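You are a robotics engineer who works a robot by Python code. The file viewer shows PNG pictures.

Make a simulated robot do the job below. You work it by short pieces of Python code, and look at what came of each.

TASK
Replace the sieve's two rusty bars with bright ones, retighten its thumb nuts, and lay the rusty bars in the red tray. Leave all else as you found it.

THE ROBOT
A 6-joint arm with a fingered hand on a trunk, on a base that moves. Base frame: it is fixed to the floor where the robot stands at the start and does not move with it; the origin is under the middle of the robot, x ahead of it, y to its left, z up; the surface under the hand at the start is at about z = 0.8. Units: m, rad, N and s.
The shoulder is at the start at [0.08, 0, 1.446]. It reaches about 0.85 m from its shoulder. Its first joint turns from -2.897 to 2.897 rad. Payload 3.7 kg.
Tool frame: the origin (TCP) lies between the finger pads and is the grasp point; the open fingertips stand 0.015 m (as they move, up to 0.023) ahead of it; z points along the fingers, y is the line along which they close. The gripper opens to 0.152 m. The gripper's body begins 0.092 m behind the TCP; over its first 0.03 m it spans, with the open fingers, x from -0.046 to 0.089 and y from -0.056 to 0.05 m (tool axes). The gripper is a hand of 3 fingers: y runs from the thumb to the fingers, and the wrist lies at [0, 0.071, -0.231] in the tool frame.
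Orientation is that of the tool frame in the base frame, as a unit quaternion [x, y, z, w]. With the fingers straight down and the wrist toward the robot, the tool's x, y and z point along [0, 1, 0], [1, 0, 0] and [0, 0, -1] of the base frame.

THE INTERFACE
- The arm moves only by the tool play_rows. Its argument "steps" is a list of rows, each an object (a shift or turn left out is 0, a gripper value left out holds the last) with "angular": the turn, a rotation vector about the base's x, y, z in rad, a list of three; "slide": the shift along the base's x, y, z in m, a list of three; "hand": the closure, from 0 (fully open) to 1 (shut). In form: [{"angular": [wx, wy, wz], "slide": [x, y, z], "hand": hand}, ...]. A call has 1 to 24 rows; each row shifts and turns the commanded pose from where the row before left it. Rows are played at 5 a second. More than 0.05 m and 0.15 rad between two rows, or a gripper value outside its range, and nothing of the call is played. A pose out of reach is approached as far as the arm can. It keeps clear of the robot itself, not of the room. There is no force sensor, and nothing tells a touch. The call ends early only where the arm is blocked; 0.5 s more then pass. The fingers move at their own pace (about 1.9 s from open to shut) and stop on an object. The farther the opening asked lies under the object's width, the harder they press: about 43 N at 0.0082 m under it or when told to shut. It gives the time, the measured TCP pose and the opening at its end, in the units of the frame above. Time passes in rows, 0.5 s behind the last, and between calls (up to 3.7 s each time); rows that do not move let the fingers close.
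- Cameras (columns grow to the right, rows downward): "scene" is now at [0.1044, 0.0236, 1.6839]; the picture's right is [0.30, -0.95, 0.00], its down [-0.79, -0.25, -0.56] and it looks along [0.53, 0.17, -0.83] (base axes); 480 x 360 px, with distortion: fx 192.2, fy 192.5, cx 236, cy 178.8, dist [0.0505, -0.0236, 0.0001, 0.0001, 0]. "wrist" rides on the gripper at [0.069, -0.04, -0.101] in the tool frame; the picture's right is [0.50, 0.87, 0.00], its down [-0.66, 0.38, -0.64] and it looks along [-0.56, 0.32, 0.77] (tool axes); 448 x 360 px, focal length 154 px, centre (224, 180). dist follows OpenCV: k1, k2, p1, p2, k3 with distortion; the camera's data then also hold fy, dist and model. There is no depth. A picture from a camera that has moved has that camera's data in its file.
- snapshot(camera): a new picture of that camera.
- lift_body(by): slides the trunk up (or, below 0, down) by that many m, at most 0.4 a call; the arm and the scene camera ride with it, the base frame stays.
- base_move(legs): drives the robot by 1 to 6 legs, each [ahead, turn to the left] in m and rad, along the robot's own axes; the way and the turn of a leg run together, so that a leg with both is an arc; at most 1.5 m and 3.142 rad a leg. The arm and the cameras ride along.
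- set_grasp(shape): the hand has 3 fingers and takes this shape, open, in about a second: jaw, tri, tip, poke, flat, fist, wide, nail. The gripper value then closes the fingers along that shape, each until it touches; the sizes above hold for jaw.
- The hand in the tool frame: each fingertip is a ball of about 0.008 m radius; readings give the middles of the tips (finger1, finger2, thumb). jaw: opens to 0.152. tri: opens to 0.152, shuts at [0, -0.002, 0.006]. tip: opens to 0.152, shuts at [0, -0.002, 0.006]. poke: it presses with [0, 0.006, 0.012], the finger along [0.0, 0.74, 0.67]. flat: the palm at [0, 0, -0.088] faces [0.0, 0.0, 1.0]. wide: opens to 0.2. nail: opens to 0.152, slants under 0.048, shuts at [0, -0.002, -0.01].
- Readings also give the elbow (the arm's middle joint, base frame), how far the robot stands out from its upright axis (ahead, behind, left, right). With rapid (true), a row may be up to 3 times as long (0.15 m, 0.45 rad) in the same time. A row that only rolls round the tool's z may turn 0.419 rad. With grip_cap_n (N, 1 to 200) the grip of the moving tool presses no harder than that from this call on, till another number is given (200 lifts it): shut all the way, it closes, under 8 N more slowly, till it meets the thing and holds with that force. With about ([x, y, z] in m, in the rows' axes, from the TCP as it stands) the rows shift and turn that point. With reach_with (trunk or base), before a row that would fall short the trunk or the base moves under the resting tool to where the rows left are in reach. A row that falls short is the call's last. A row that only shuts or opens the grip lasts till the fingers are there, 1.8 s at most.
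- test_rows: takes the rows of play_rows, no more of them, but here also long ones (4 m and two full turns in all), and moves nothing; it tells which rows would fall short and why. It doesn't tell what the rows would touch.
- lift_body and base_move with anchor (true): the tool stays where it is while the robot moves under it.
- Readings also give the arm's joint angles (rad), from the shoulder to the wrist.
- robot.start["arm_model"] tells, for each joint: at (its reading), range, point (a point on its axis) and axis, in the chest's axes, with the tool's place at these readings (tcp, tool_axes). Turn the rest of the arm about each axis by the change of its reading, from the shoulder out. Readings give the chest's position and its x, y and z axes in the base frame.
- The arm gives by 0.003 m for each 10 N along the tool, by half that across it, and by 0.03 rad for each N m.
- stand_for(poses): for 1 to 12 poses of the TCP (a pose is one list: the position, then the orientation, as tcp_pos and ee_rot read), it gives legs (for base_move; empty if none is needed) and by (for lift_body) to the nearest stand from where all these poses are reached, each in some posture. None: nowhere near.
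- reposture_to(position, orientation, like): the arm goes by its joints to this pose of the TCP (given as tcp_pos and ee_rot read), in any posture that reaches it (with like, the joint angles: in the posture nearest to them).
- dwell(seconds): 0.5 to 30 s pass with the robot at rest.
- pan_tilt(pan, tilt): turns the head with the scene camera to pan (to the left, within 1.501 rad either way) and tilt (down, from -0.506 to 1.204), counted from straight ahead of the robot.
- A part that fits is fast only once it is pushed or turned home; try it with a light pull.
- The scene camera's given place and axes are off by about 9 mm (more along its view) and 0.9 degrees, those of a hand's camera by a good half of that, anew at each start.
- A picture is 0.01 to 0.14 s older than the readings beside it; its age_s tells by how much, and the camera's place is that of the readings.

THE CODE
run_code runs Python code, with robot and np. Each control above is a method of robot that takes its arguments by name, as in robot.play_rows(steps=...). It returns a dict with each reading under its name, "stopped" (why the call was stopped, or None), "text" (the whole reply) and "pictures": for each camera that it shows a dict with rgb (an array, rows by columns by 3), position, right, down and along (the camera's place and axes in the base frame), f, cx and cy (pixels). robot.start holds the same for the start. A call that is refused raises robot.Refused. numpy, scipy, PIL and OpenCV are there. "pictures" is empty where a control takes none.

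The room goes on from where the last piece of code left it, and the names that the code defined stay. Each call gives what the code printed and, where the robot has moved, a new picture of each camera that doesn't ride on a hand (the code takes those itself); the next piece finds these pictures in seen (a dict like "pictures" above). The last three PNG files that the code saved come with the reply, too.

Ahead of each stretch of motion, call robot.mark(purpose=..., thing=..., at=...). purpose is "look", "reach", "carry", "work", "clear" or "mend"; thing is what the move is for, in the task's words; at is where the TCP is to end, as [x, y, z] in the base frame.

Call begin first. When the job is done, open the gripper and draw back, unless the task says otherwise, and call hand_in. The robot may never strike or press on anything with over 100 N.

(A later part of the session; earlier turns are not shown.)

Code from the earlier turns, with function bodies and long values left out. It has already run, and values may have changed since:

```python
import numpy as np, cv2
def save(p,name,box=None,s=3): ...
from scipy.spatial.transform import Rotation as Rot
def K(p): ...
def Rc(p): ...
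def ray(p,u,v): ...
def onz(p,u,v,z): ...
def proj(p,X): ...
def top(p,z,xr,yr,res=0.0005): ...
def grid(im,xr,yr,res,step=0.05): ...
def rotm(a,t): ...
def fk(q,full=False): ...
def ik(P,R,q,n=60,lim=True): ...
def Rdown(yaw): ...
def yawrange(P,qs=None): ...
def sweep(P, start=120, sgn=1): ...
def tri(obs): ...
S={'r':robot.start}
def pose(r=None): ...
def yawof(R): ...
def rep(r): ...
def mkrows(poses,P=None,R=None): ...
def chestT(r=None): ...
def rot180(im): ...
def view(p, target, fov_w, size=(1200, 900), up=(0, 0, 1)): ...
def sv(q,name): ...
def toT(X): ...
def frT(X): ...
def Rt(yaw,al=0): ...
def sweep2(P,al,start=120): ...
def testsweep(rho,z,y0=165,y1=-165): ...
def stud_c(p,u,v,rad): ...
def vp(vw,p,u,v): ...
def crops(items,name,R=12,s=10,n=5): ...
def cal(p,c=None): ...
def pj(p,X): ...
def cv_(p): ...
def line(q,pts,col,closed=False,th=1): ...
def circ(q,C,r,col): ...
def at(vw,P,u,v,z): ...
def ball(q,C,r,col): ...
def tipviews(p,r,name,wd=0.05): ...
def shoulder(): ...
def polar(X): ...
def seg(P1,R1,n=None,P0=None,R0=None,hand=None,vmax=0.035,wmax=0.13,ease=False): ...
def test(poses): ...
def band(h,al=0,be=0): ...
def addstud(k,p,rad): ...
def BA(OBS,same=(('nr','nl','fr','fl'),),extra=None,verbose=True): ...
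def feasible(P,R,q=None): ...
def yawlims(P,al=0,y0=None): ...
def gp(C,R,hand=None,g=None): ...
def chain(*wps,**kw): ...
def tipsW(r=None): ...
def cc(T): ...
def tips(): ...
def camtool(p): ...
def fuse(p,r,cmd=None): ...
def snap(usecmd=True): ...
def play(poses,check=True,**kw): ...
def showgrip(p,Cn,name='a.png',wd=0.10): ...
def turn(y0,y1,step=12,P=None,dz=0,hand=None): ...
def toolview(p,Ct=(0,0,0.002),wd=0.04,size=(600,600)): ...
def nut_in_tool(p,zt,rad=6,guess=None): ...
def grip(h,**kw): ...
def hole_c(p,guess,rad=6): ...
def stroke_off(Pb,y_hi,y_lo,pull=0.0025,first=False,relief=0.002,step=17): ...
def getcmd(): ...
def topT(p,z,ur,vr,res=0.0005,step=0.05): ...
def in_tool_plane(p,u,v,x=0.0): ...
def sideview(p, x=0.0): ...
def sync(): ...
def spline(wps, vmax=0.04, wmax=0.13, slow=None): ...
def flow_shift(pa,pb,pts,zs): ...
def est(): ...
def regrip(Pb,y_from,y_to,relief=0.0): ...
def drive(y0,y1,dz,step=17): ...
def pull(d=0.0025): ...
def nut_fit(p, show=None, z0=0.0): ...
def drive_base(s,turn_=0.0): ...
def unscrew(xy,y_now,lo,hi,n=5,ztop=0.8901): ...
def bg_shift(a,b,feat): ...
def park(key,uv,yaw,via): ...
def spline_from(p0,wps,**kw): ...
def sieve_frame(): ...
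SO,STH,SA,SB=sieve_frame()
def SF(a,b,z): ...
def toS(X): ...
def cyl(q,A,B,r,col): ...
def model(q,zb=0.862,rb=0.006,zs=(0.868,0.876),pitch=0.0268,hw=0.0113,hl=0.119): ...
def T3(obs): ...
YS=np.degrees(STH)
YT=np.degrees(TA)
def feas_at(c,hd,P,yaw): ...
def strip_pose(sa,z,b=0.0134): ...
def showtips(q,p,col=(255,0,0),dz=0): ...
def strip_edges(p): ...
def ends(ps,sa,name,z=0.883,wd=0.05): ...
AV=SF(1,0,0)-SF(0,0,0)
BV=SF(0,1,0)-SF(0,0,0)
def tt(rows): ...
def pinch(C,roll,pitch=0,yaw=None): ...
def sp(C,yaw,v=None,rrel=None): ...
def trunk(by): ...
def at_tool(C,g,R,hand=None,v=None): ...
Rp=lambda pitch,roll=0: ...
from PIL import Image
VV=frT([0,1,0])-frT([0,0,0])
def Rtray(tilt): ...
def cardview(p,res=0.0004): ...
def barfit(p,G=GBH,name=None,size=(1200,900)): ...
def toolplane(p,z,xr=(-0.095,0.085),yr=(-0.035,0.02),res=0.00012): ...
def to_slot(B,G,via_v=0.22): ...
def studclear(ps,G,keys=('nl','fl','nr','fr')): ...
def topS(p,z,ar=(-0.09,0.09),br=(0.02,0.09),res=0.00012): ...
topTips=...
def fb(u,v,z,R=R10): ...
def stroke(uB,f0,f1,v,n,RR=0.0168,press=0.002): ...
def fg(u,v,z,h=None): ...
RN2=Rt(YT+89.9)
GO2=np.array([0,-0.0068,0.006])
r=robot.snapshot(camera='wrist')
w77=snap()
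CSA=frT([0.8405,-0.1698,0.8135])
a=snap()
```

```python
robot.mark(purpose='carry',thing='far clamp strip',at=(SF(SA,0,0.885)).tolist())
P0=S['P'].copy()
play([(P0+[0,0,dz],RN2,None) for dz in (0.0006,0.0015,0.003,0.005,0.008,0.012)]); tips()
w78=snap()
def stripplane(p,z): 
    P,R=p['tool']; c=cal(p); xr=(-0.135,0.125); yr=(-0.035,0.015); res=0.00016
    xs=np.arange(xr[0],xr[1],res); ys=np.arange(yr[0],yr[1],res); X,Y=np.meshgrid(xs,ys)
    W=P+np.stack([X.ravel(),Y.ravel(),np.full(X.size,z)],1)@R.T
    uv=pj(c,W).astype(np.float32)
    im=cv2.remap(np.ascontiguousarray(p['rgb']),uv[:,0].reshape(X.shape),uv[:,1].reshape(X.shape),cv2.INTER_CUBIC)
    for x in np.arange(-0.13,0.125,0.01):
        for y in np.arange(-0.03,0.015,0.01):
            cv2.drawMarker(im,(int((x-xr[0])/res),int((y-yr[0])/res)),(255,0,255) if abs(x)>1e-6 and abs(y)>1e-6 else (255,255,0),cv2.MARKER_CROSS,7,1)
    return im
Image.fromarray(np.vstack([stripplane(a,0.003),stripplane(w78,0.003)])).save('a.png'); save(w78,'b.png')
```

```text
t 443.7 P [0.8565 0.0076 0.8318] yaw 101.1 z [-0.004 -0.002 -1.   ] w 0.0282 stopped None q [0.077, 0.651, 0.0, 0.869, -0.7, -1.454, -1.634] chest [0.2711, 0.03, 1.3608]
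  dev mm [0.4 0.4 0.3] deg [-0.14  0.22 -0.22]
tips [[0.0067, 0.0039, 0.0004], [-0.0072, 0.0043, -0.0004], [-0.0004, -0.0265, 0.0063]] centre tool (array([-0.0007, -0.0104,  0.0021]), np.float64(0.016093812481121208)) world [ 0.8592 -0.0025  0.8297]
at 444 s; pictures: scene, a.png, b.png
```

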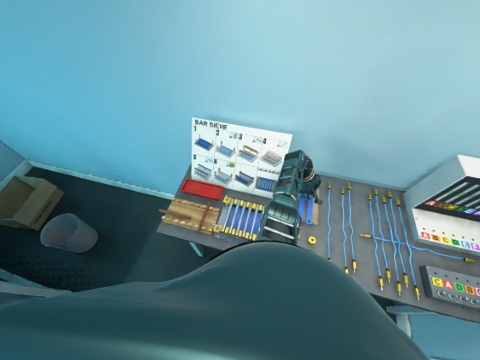

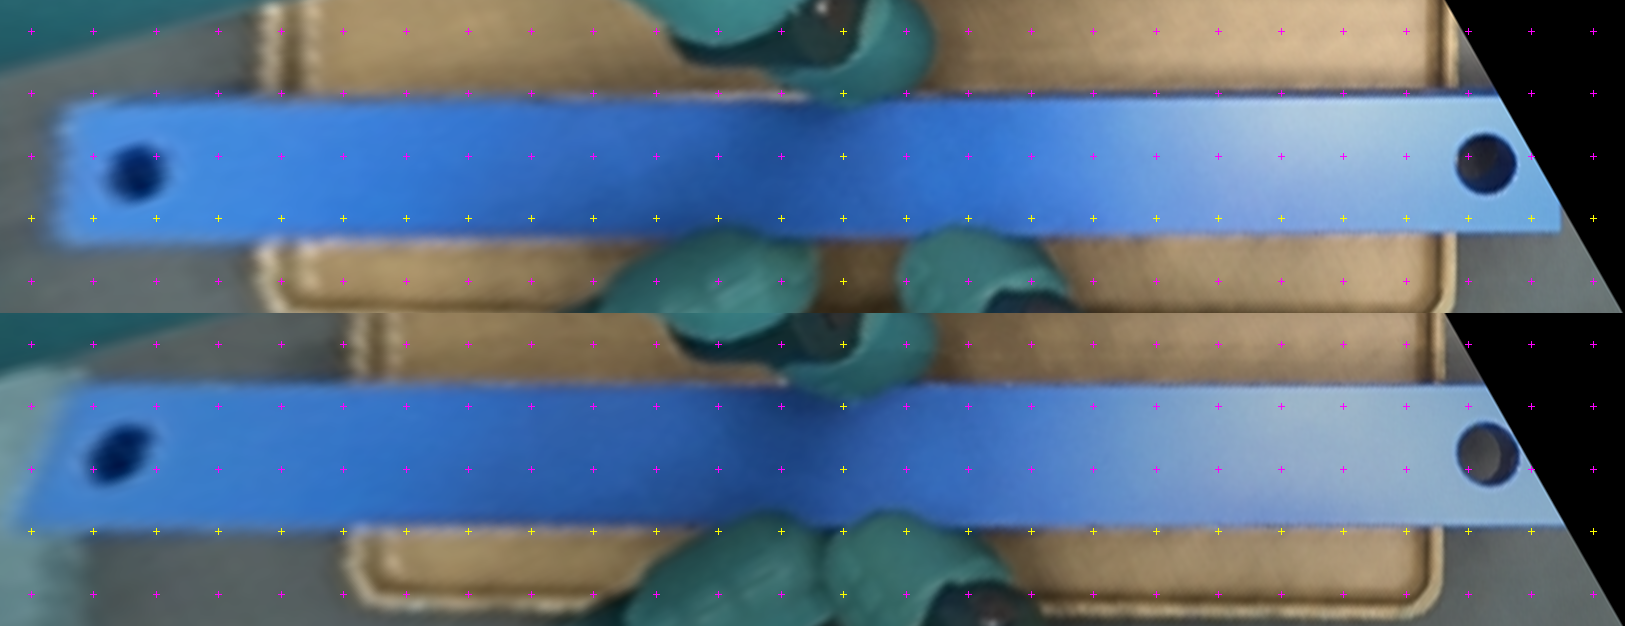

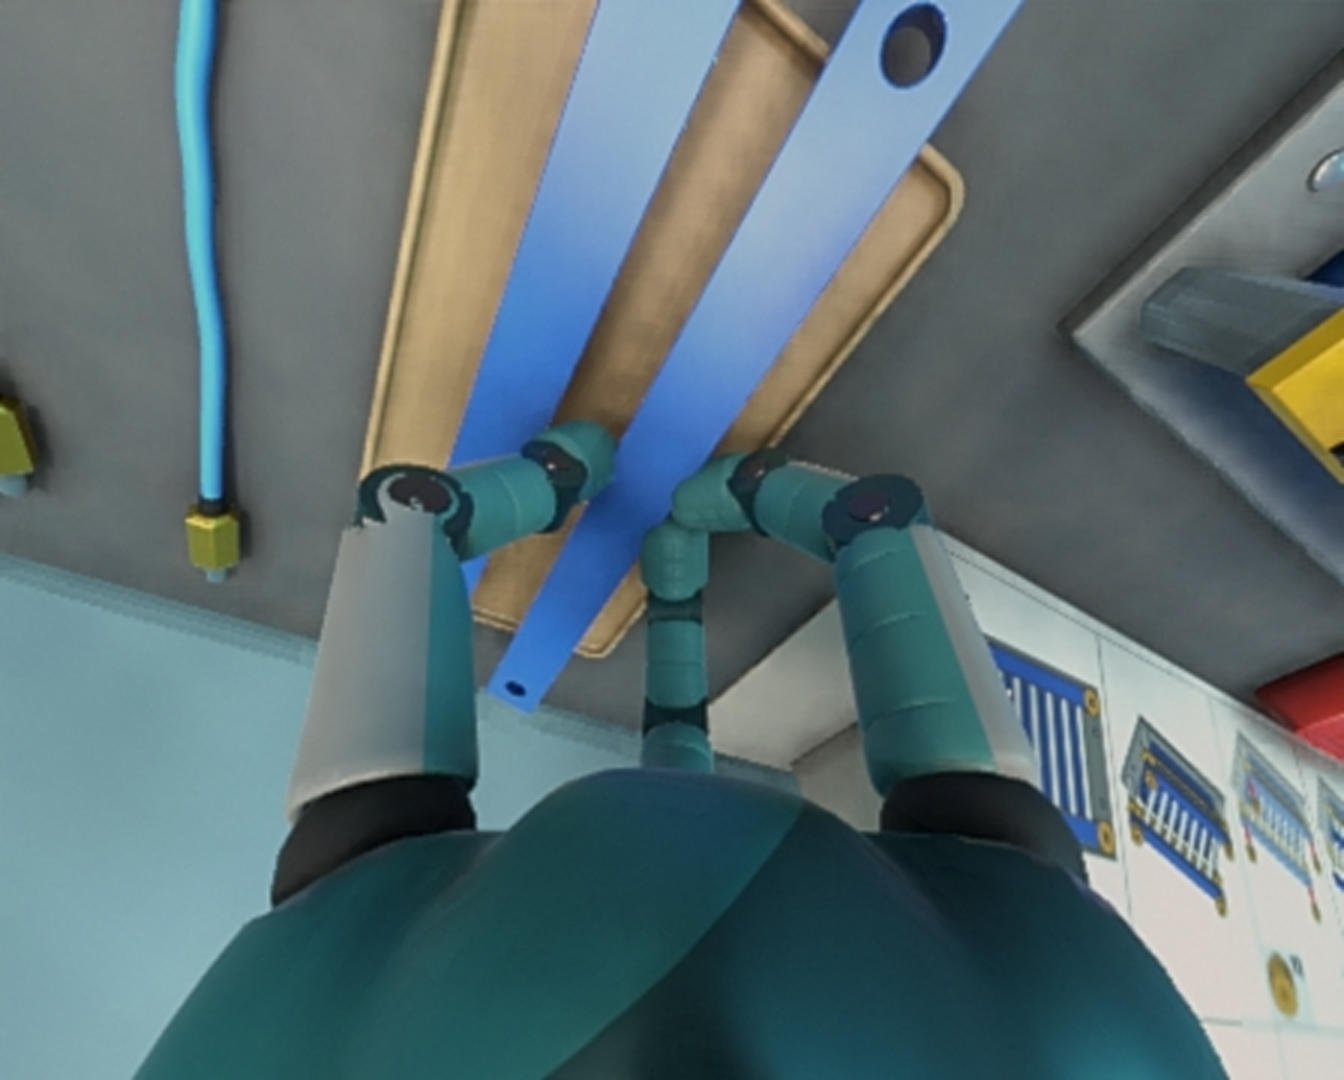

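```python
def relR(roll,xdir):
    x=np.array(xdir,float); x/=np.linalg.norm(x); y=np.array([0,np.cos(np.radians(roll)),-np.sin(np.radians(roll))]); y-=x*(x@y); y/=np.linalg.norm(y); return np.stack([x,y,np.cross(x,y)],1)
ST={'G':np.array([-0.0049,-0.0126,0.002]),'R':relR(13,[1,0.001,0.0056])}
def stp(C,yaw,tilt=0,v=None,frac=1.0):
    # C: middle of the strip's top face; tilt>0 lowers the camera-side end
    Rs=Rt(yaw)@rotm([0,1,0],np.radians(-tilt))
    Rr=Rot.from_rotvec(Rot.from_matrix(ST['R']).as_rotvec()*frac).as_matrix()
    R=Rs@Rr.T; return at_tool(C,ST['G'],R,None,v)
def stripends(P_,R_): 
    return [P_+R_@(ST['G']+ST['R']@np.array([s,t,0.004])) for s in (0.119,-0.119) for t in (0.011,-0.011)]
def cardclear(X):
    u,v,z=toT(X); dn=(0.815+(z-0.80)*0.577-u)*0.866; dv=-0.073-v
    return max(dn,dv) if (dn<0 or dv<0) else np.hypot(dn,dv)
trunk(0.115); tips()
wps=[stp(frT([0.775,-0.160,0.948]),106,0,0.035,0.3),stp(frT([0.725,-0.105,0.945]),138,0,None,0.7),stp(frT([0.725,-0.005,0.932]),178,1),
     stp(SF(SA,0,0.916),YS+180,1.5,0.02),stp(SF(SA,0,0.9055),YS+180,1.5,0.008)]
ps=spline(wps)
for P_,R_,_ in ps:
    E=stripends(P_,R_); print(toT(np.mean(E,0)).round(3),round(yawof(R_)),'card',round(min(cardclear(e) for e in E),3),'zmin',round(min(e[2] for e in E),3))
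print([e.round(4) for e in stripends(*ps[-1][:2])])
test(ps+[stp(SF(SA,0,0.88),YS+180,0)])
```

```text
t 445.8 P [0.8566 0.0076 0.9454] yaw 101.1 z [-0.004 -0.002 -1.   ] w 0.0282 stopped None q [0.077, 0.651, 0.0, 0.869, -0.7, -1.452, -1.634] chest [0.2716, 0.0306, 1.4756]
trunk: cmd diff [ 0.   0.  -0.7]
tips [[0.0067, 0.0039, 0.0004], [-0.0072, 0.0043, -0.0004], [-0.0004, -0.0265, 0.0063]] centre tool (array([-0.0007, -0.0104,  0.0021]), np.float64(0.016093812481121208)) world [ 0.8593 -0.0025  0.9433]
[ 0.808 -0.167  0.942] 103 card 0.079 zmin 0.94
[ 0.779 -0.16   0.944] 106 card 0.068 zmin 0.942
[ 0.761 -0.153  0.944] 112 card 0.053 zmin 0.942
[ 0.746 -0.143  0.944] 119 card 0.044 zmin 0.941
[ 0.735 -0.129  0.943] 126 card 0.046 zmin 0.941
[ 0.728 -0.115  0.942] 133 card 0.053 zmin 0.94
[ 0.724 -0.102  0.941] 140 card 0.062 zmin 0.94
[ 0.722 -0.087  0.939] 147 card 0.071 zmin 0.938
[ 0.721 -0.069  0.938] 154 card 0.08 zmin 0.936
[ 0.721 -0.051  0.935] 161 card 0.089 zmin 0.933
[ 0.722 -0.032  0.933] 168 card 0.098 zmin 0.93
[ 0.724 -0.013  0.93 ] 175 card 0.106 zmin 0.927
[0.727 0.007 0.925] -179 card 0.112 zmin 0.923
[0.732 0.029 0.917] -173 card 0.114 zmin 0.914
[0.733 0.035 0.909] -170 card 0.116 zmin 0.906
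[0.733 0.035 0.902] -170 card 0.112 zmin 0.898
[array([0.7225, 0.0614, 0.8984]), array([0.7442, 0.0655, 0.8984]), array([0.6784, 0.2952, 0.9046]), array([0.7   , 0.2993, 0.9046])]
every row is in reach
fingertips at the last pose, as now bent (base frame): [[0.697, 0.166, 0.879], [0.695, 0.18, 0.879], [0.727, 0.179, 0.879]]
at 446 s; pictures: scene
```

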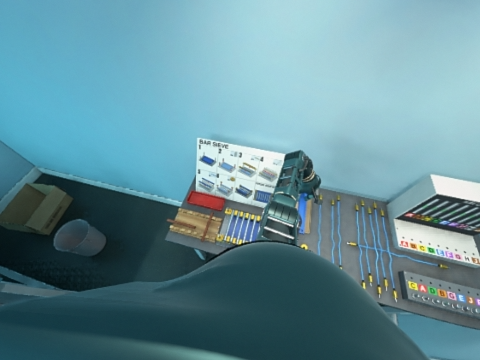

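```python
play(ps); tips()
w79=snap()
def stripview(p,sa,z0,z1,res=0.0001):
    # both ends rectified at the heights of the strip's top there; circles: where the studs stand
    c=cal(p); out=[]
    for sb,z in ((SB,z1),(-SB,z0)):
        As=np.arange(sa+0.03,sa-0.03,-res); Bs=np.arange(sb+0.035,sb-0.035,-res); B,A=np.meshgrid(Bs,As)
        W=SF(0,0,z)+A.ravel()[:,None]*AV+B.ravel()[:,None]*BV
        uv=pj(c,W).astype(np.float32)
        im=cv2.remap(np.ascontiguousarray(p['rgb']),uv[:,0].reshape(A.shape),uv[:,1].reshape(A.shape),cv2.INTER_CUBIC)
        cv2.circle(im,(350,300),45,(255,0,0),1); cv2.drawMarker(im,(350,300),(255,0,0),cv2.MARKER_CROSS,15,1)
        cv2.line(im,(0,190),(700,190),(255,255,0),1); cv2.line(im,(0,410),(700,410),(255,255,0),1)
        out.append(im)
    return np.hstack(out)
def holesW(p):
    P,R=p['tool']; return [P+R@(ST['G']+ST['R']@np.array([s,0,0])) for s in (SB,-SB)]
H=holesW(w79); print([toS(h).round(4) for h in H])
Image.fromarray(stripview(w79,SA,H[0][2],H[1][2])).save('a.png'); save(w79,'b.png')
Image.fromarray(np.vstack([stripplane(w78,0.003),stripplane(w79,0.003)])).save('c.png')
```

```text
t 449.3 P [0.6992 0.1732 0.9055] yaw -169.6 z [ 0.214  0.065 -0.975] w 0.0281 stopped None q [-0.272, -0.131, 0.0, 1.772, -0.255, -0.744, -2.791] chest [0.2715, 0.0306, 1.4756]
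  dev mm [-0.5  0.1  1. ] deg [0.21 0.18 0.02]
tips [[0.0067, 0.0039, 0.0004], [-0.0072, 0.0043, -0.0004], [-0.0004, -0.0265, 0.0063]] centre tool (array([-0.0007, -0.0104,  0.0021]), np.float64(0.016093812481121208)) world [0.7097 0.1761 0.9048]
[array([ 0.0659, -0.1071,  0.9037]), array([0.0658, 0.1085, 0.9101])]
at 449 s; pictures: scene, a.png, b.png, c.png
```

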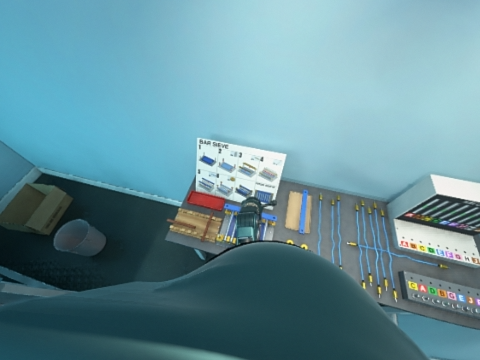

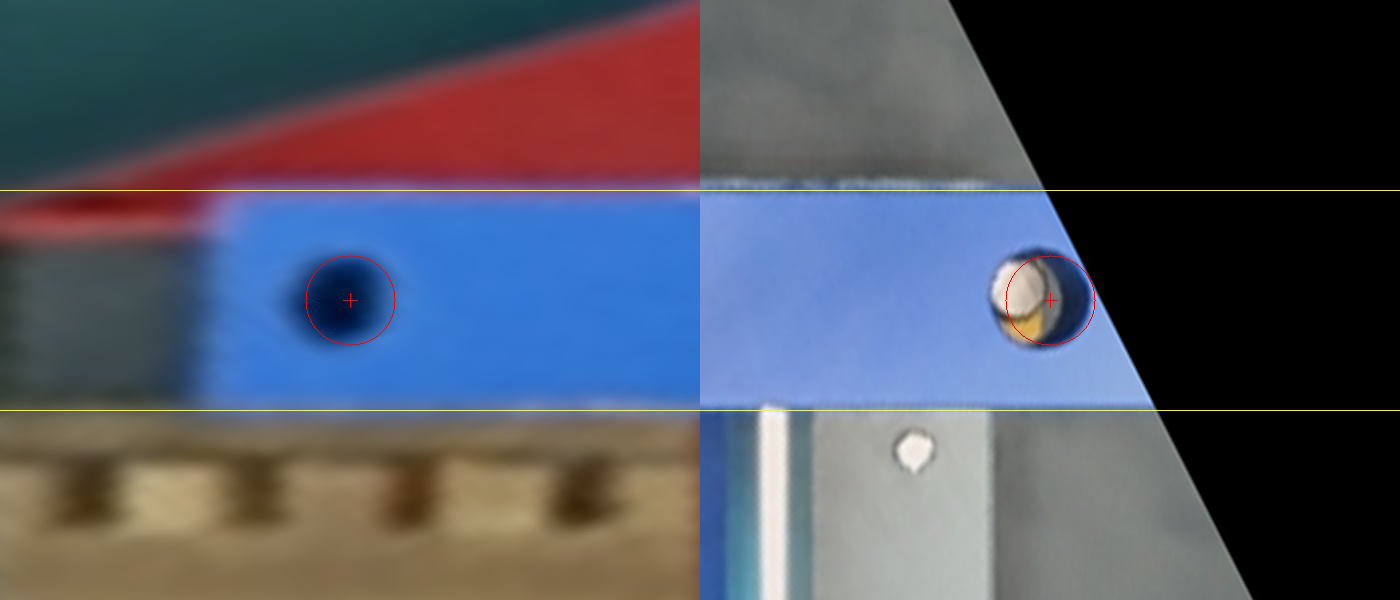

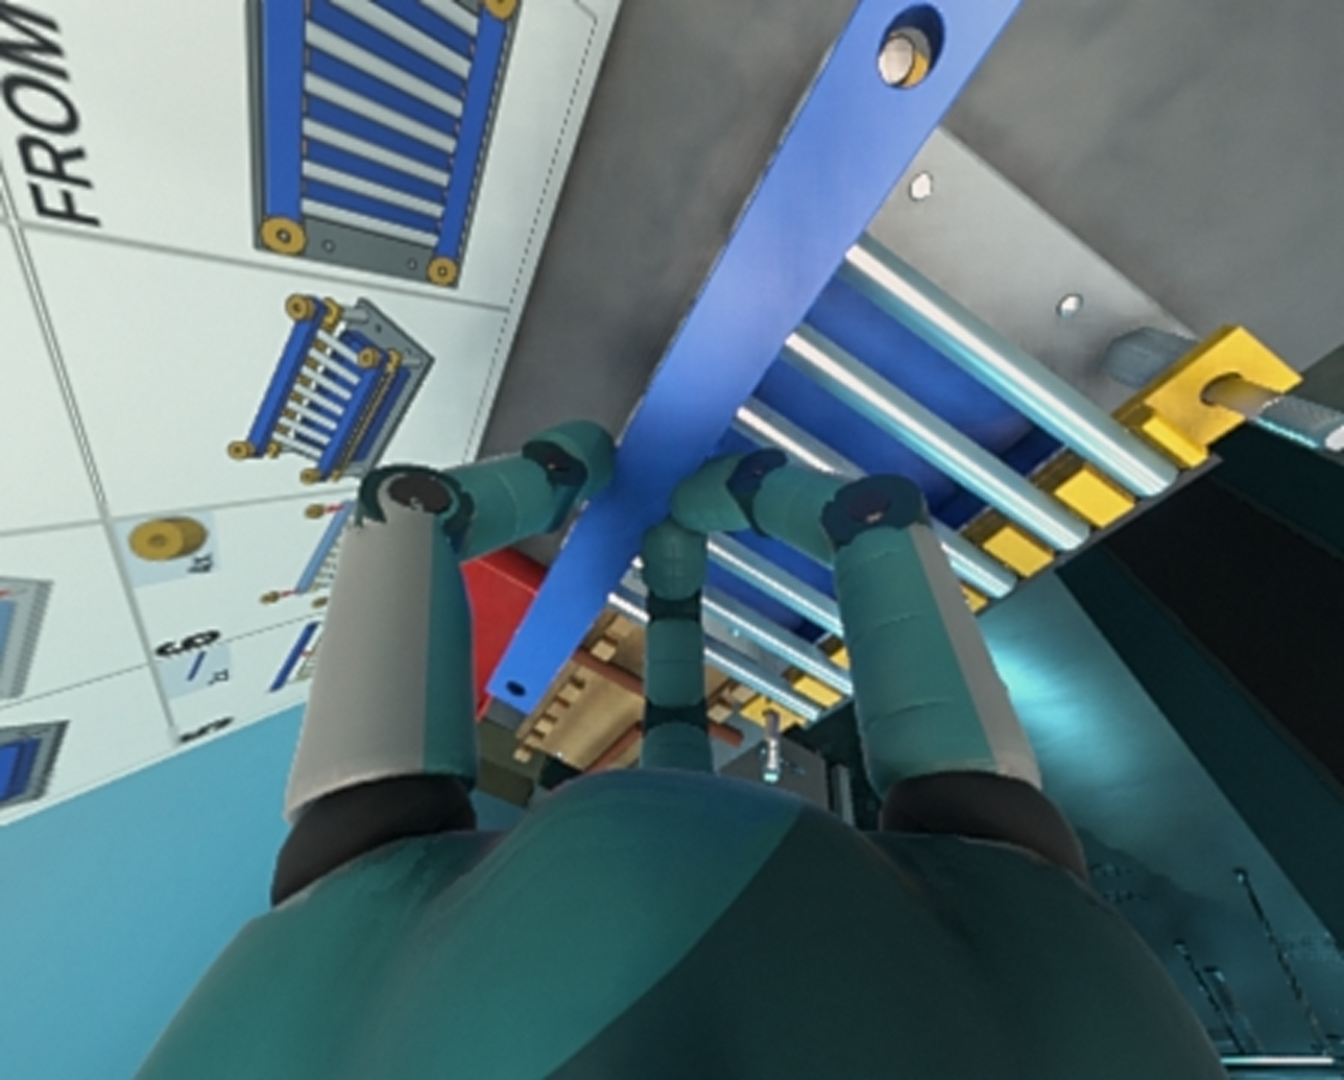

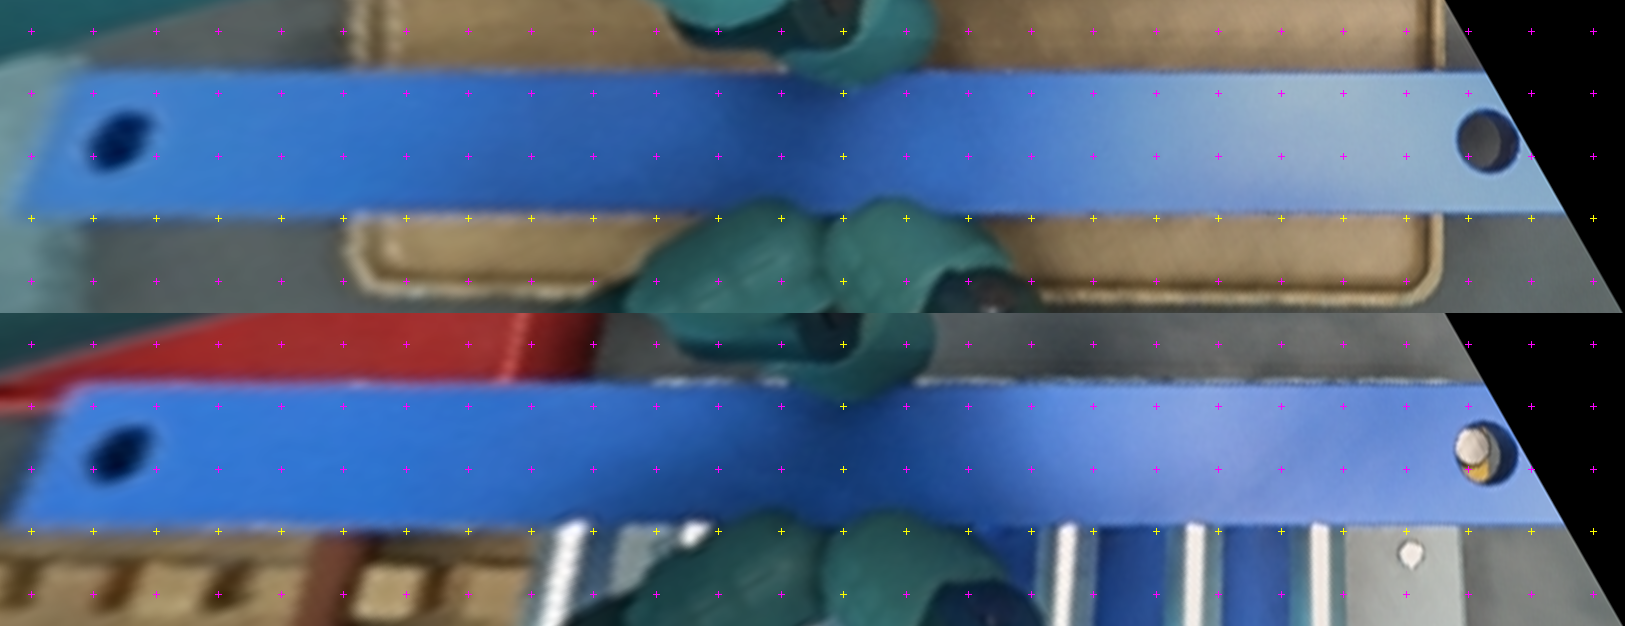

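```python
c=cal(w79); o=toS(c['position']); print('cam',o)
def back(px,py,zp,zt,sb,sa,o):
    b=sb+0.035-px*0.0001; a_=sa+0.03-py*0.0001; k=(o[2]-zt)/(o[2]-zp); return o[0]+(a_-o[0])*k-sa, o[1]+(b-o[1])*k-sb
print('stud',np.round(back(318,290,H[0][2],0.8904,-SB,SA,o),4))
da,db=0.0004,-0.0014
play([stp(SF(SA+da,db,z),YS+180,1.5) for z in (0.9040,0.9022,0.9005,0.8988,0.8970,0.8955)]); tips()
w80=snap(); H=holesW(w80); print([toS(h).round(4) for h in H])
Image.fromarray(stripview(w80,SA,H[0][2],H[1][2])).save('a.png')
Image.fromarray(np.vstack([stripplane(w79,0.003),stripplane(w80,0.003)])).save('c.png')
```

```text
cam [ 0.0689 -0.078   1.0195]
stud [0.0008 0.0001]
t 450.7 P [0.7017 0.1711 0.8972] yaw -169.6 z [ 0.214  0.065 -0.975] w 0.0281 stopped None q [-0.269, -0.126, 0.0, 1.724, -0.264, -0.705, -2.779] chest [0.2714, 0.0307, 1.4756]
  dev mm [ 1.4 -0.7  2.7] deg [0.21 0.18 0.02]
tips [[0.0067, 0.0039, 0.0004], [-0.0072, 0.0043, -0.0004], [-0.0004, -0.0265, 0.0063]] centre tool (array([-0.0007, -0.0104,  0.0021]), np.float64(0.016093812481121208)) world [0.7122 0.174  0.8965]
[array([ 0.067 , -0.1083,  0.8939]), array([0.0672, 0.1072, 0.9001])]
at 451 s; pictures: scene, a.png, c.png
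```

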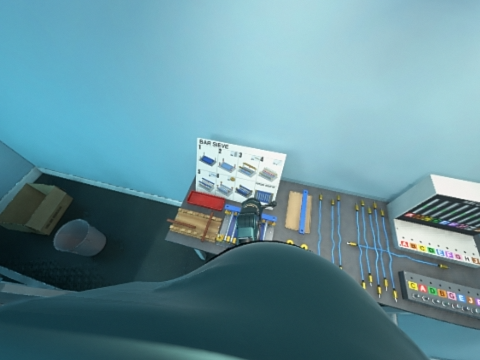

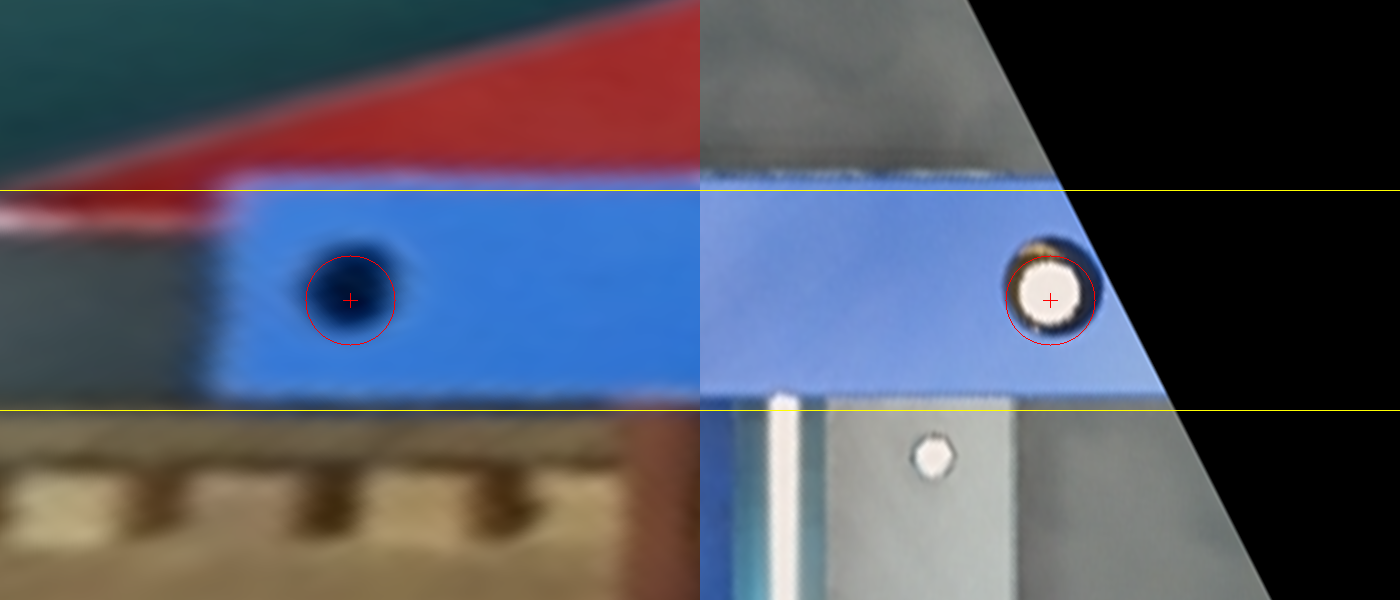

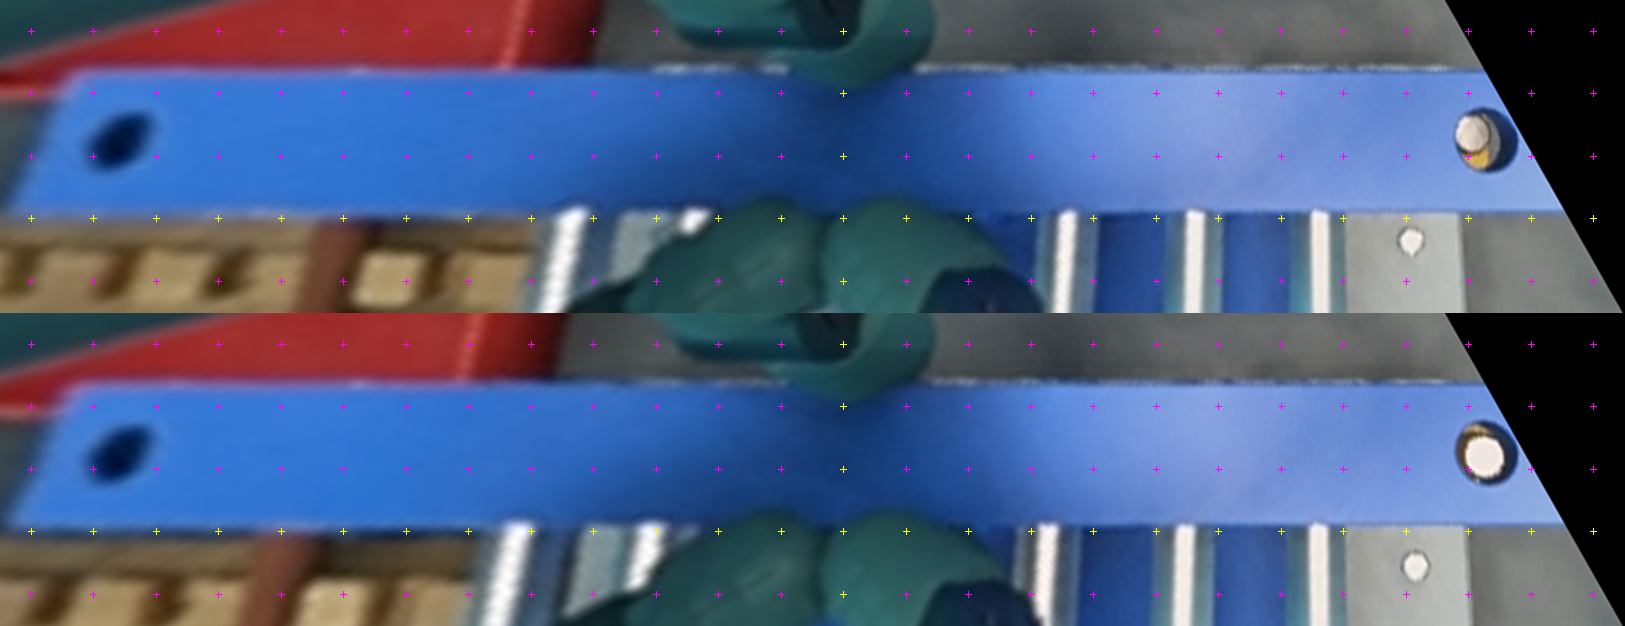

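```python
da,db=0.0001,-0.0015
play([stp(SF(SA+da,db,0.8955-0.0028*(1-t_/1.5)-0.0005),YS+180,t_) for t_ in (1.2,0.9,0.6,0.3,0.0)]+[stp(SF(SA+da,db,z),YS+180,0) for z in (0.891,0.8895)]); tips()
w81=snap(); H=holesW(w81); print([toS(h).round(4) for h in H])
Image.fromarray(stripview(w81,SA,H[0][2],H[1][2])).save('a.png')
Image.fromarray(np.vstack([stripplane(w80,0.003),stripplane(w81,0.003)])).save('c.png')
```

```text
t 452.4 P [0.6997 0.1723 0.8896] yaw -169.4 z [ 0.225  0.038 -0.974] w 0.0281 stopped None q [-0.295, -0.124, 0.0, 1.696, -0.335, -0.689, -2.726] chest [0.2714, 0.0307, 1.4756]
  dev mm [-0.4  0.7  1. ] deg [ 0.12 -0.17 -0.17]
tips [[0.0067, 0.0039, 0.0004], [-0.0072, 0.0043, -0.0004], [-0.0004, -0.0265, 0.0063]] centre tool (array([-0.0007, -0.0104,  0.0021]), np.float64(0.016093812481121208)) world [0.7102 0.1751 0.8889]
[array([ 0.0663, -0.1083,  0.89  ]), array([0.0666, 0.1074, 0.8901])]
at 452 s; pictures: scene, a.png, c.png
```

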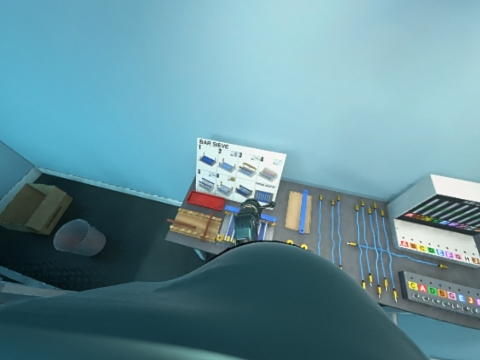

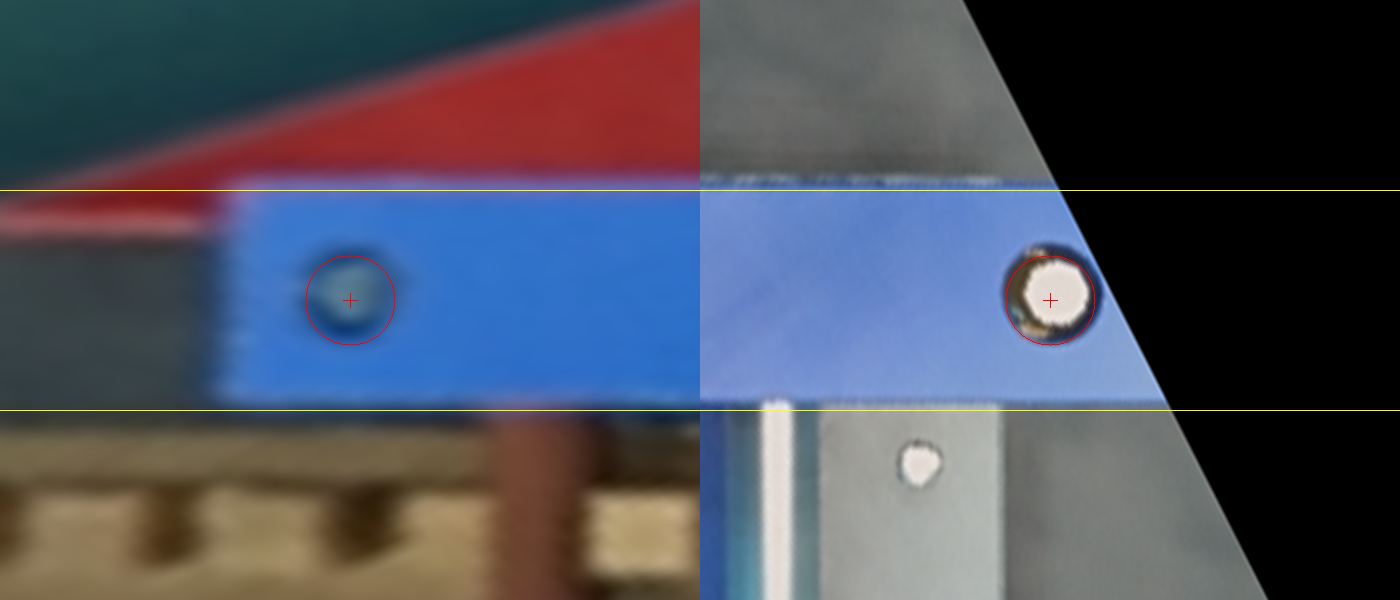

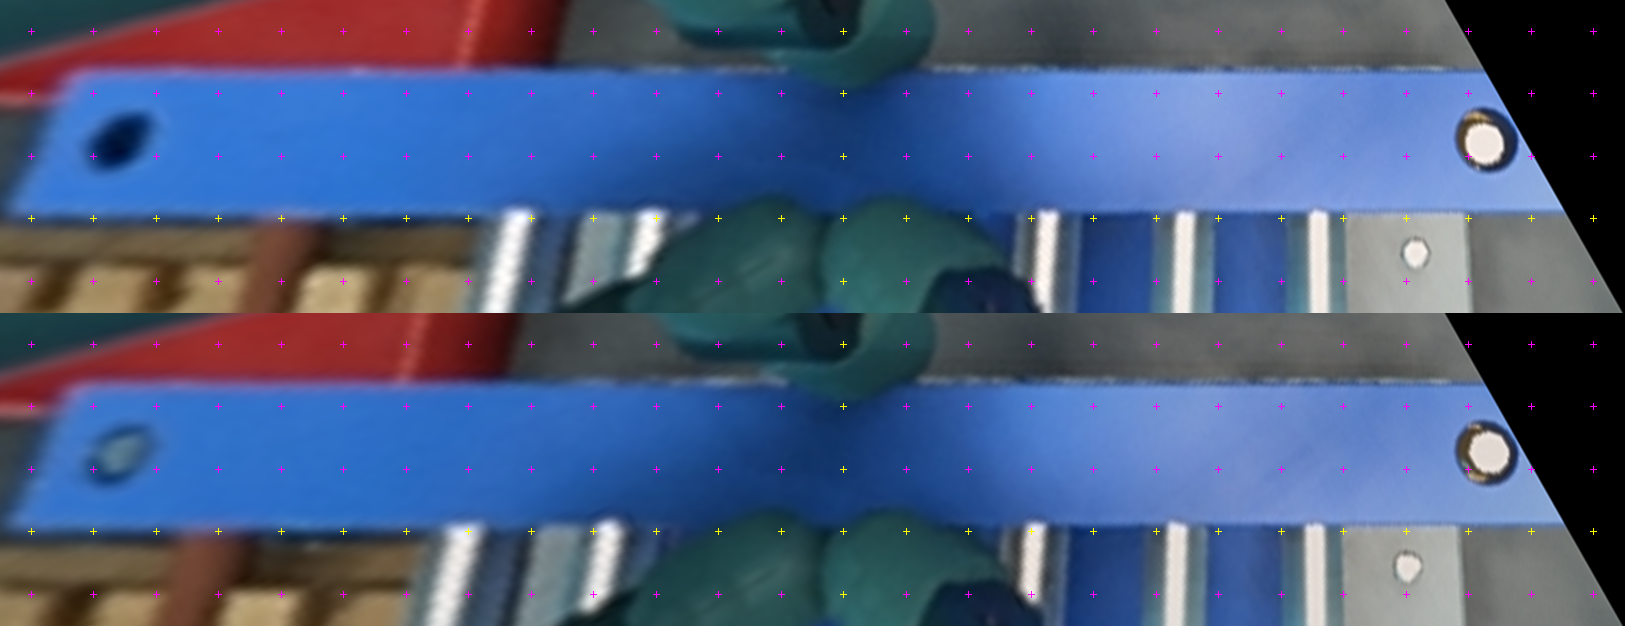

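```python
play([stp(SF(SA+da,db-0.0002,z),YS+180,0) for z in (0.887,0.884,0.8815,0.8798)]); tips()
a=snap()
robot.mark(purpose='clear',thing='far clamp strip',at=(S['P']+[0,0,0.04]).tolist())
P0=S['P'].copy(); R0=S['R'].copy()
play([(P0,R0,0.73),(P0+[0,0,0.0015],R0,None),(P0+[0,0,0.003],R0,None)]); tips()
w82=snap()
Image.fromarray(np.vstack([stripview(a,SA,0.88,0.88),stripview(w82,SA,0.8765,0.8765)])).save('a.png'); save(w82,'b.png')
```

```text
t 453.5 P [0.6988 0.1728 0.8804] yaw -169.4 z [ 0.225  0.038 -0.974] w 0.0281 stopped None q [-0.295, -0.12, 0.0, 1.658, -0.349, -0.656, -2.709] chest [0.2715, 0.0307, 1.4756]
  dev mm [-1.3  1.4  1.5] deg [ 0.12 -0.17 -0.17]
tips [[0.0067, 0.0039, 0.0004], [-0.0072, 0.0043, -0.0004], [-0.0004, -0.0265, 0.0063]] centre tool (array([-0.0007, -0.0104,  0.0021]), np.float64(0.016093812481121208)) world [0.7093 0.1756 0.8797]
t 455.2 P [0.7008 0.1759 0.8865] yaw -169.3 z [ 0.231  0.038 -0.972] w 0.0417 stopped None q [-0.298, -0.117, 0.0, 1.674, -0.347, -0.67, -2.71] chest [0.2699, 0.031, 1.4767]
  dev mm [0.7 4.5 4.6] deg [ 0.14 -0.5  -0.08]
tips [[0.0244, 0.0143, 0.0056], [-0.0262, 0.0141, 0.0061], [-0.0002, -0.0292, 0.0056]] centre tool (array([-0.0008, -0.0001,  0.0058]), np.float64(0.029076810775804787)) world [0.7017 0.1769 0.881 ]
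at 455 s; pictures: scene, a.png, b.png
```

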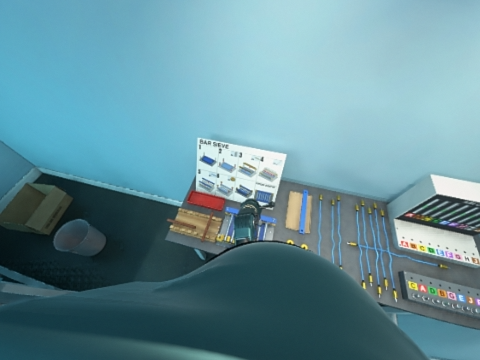

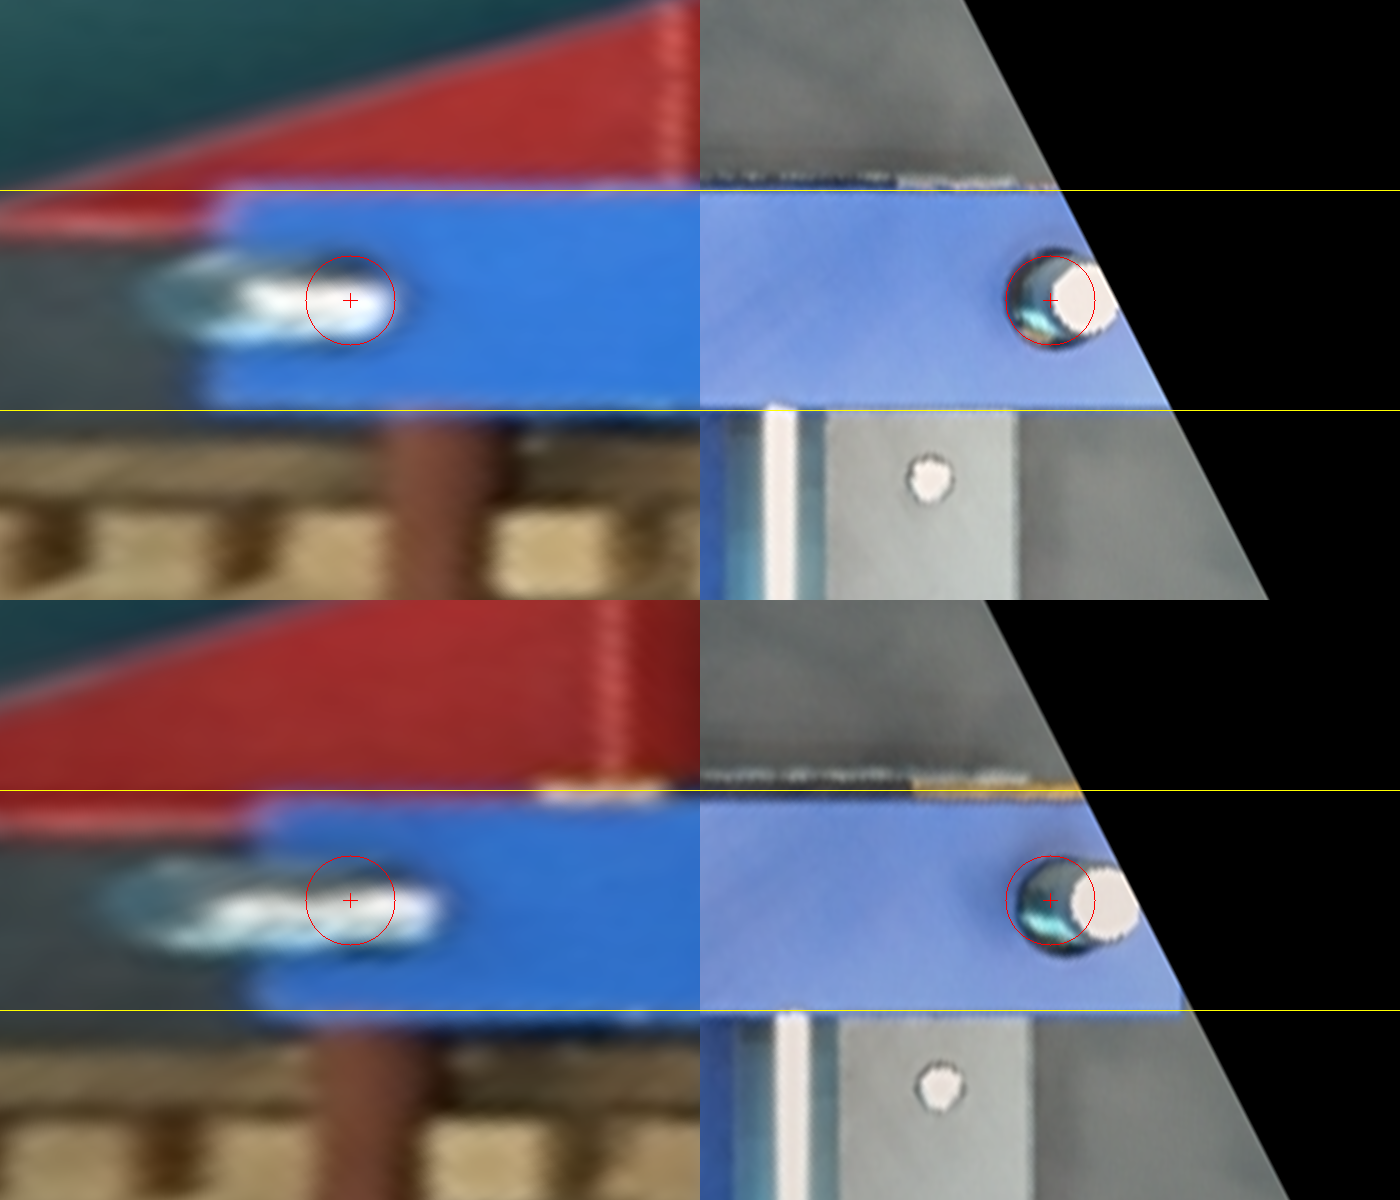

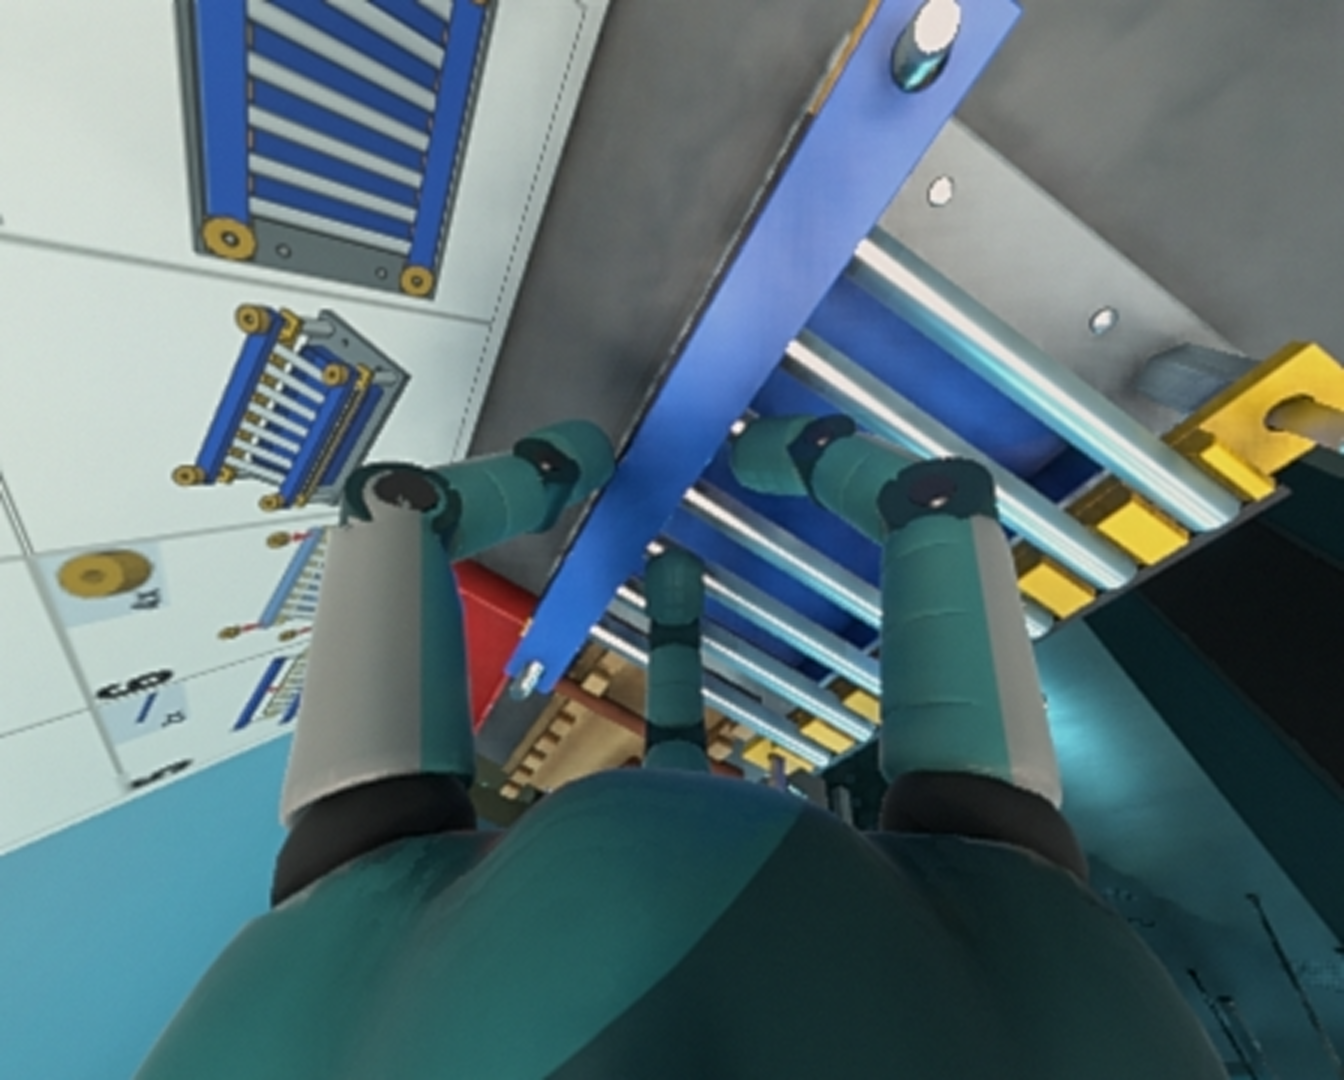

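```python
RN2=Rt(YT+88.6); CSB=frT([0.8425,-0.2152,0.8130])
robot.mark(purpose='reach',thing='near clamp strip',at=at_tool(CSB,GO2,RN2)[0].tolist())
wps=[(S['P']+[0,0,0.026],S['R'],None,0.014),
     (frT([0.735,-0.03,0.935]),rotm(VV,np.radians(-7))@Rt(168),None),
     (frT([0.775,-0.14,0.952]),Rt(128),None),
     at_tool(CSB+[0,0,0.135],GO2,RN2)]
ps=spline(wps); t=test(ps)
if t.startswith('every'):
    play(ps); w83a=snap(); trunk(-0.115); tips()
    w83=snap(); Image.fromarray(topTips(w83,0.817,ur=(0.71,0.98),vr=(-0.28,-0.15),res=0.00022)).save('a.png')
```

```text
every row is in reach
fingertips at the last pose, as now bent (base frame): [[0.84, -0.027, 0.949], [0.89, -0.017, 0.949], [0.872, -0.065, 0.949]]
t 459.3 P [ 0.8657 -0.0343  0.9543] yaw 100.0 z [ 0.  0. -1.] w 0.0407 stopped None q [0.164, 0.688, 0.0, 0.833, -0.691, -1.41, -1.686] chest [0.2712, 0.0312, 1.4756]
  dev mm [-1.6  2.5  0.3] deg [ 0.    0.   -0.07]
t 461.2 P [ 0.8654 -0.0347  0.8401] yaw 100.0 z [ 0.  0. -1.] w 0.0407 stopped None q [0.166, 0.688, 0.0, 0.831, -0.691, -1.407, -1.686] chest [0.2717, 0.0306, 1.3611]
trunk: cmd diff [-1.5  1.4  0.9]
tips [[0.0254, 0.0148, 0.006], [-0.0248, 0.0139, 0.006], [-0.0002, -0.0292, 0.0056]] centre tool (array([ 0.0006, -0.0002,  0.0059]), np.float64(0.02901461653515092)) world [ 0.8649 -0.035   0.8342]
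at 461 s; pictures: scene, a.png
```

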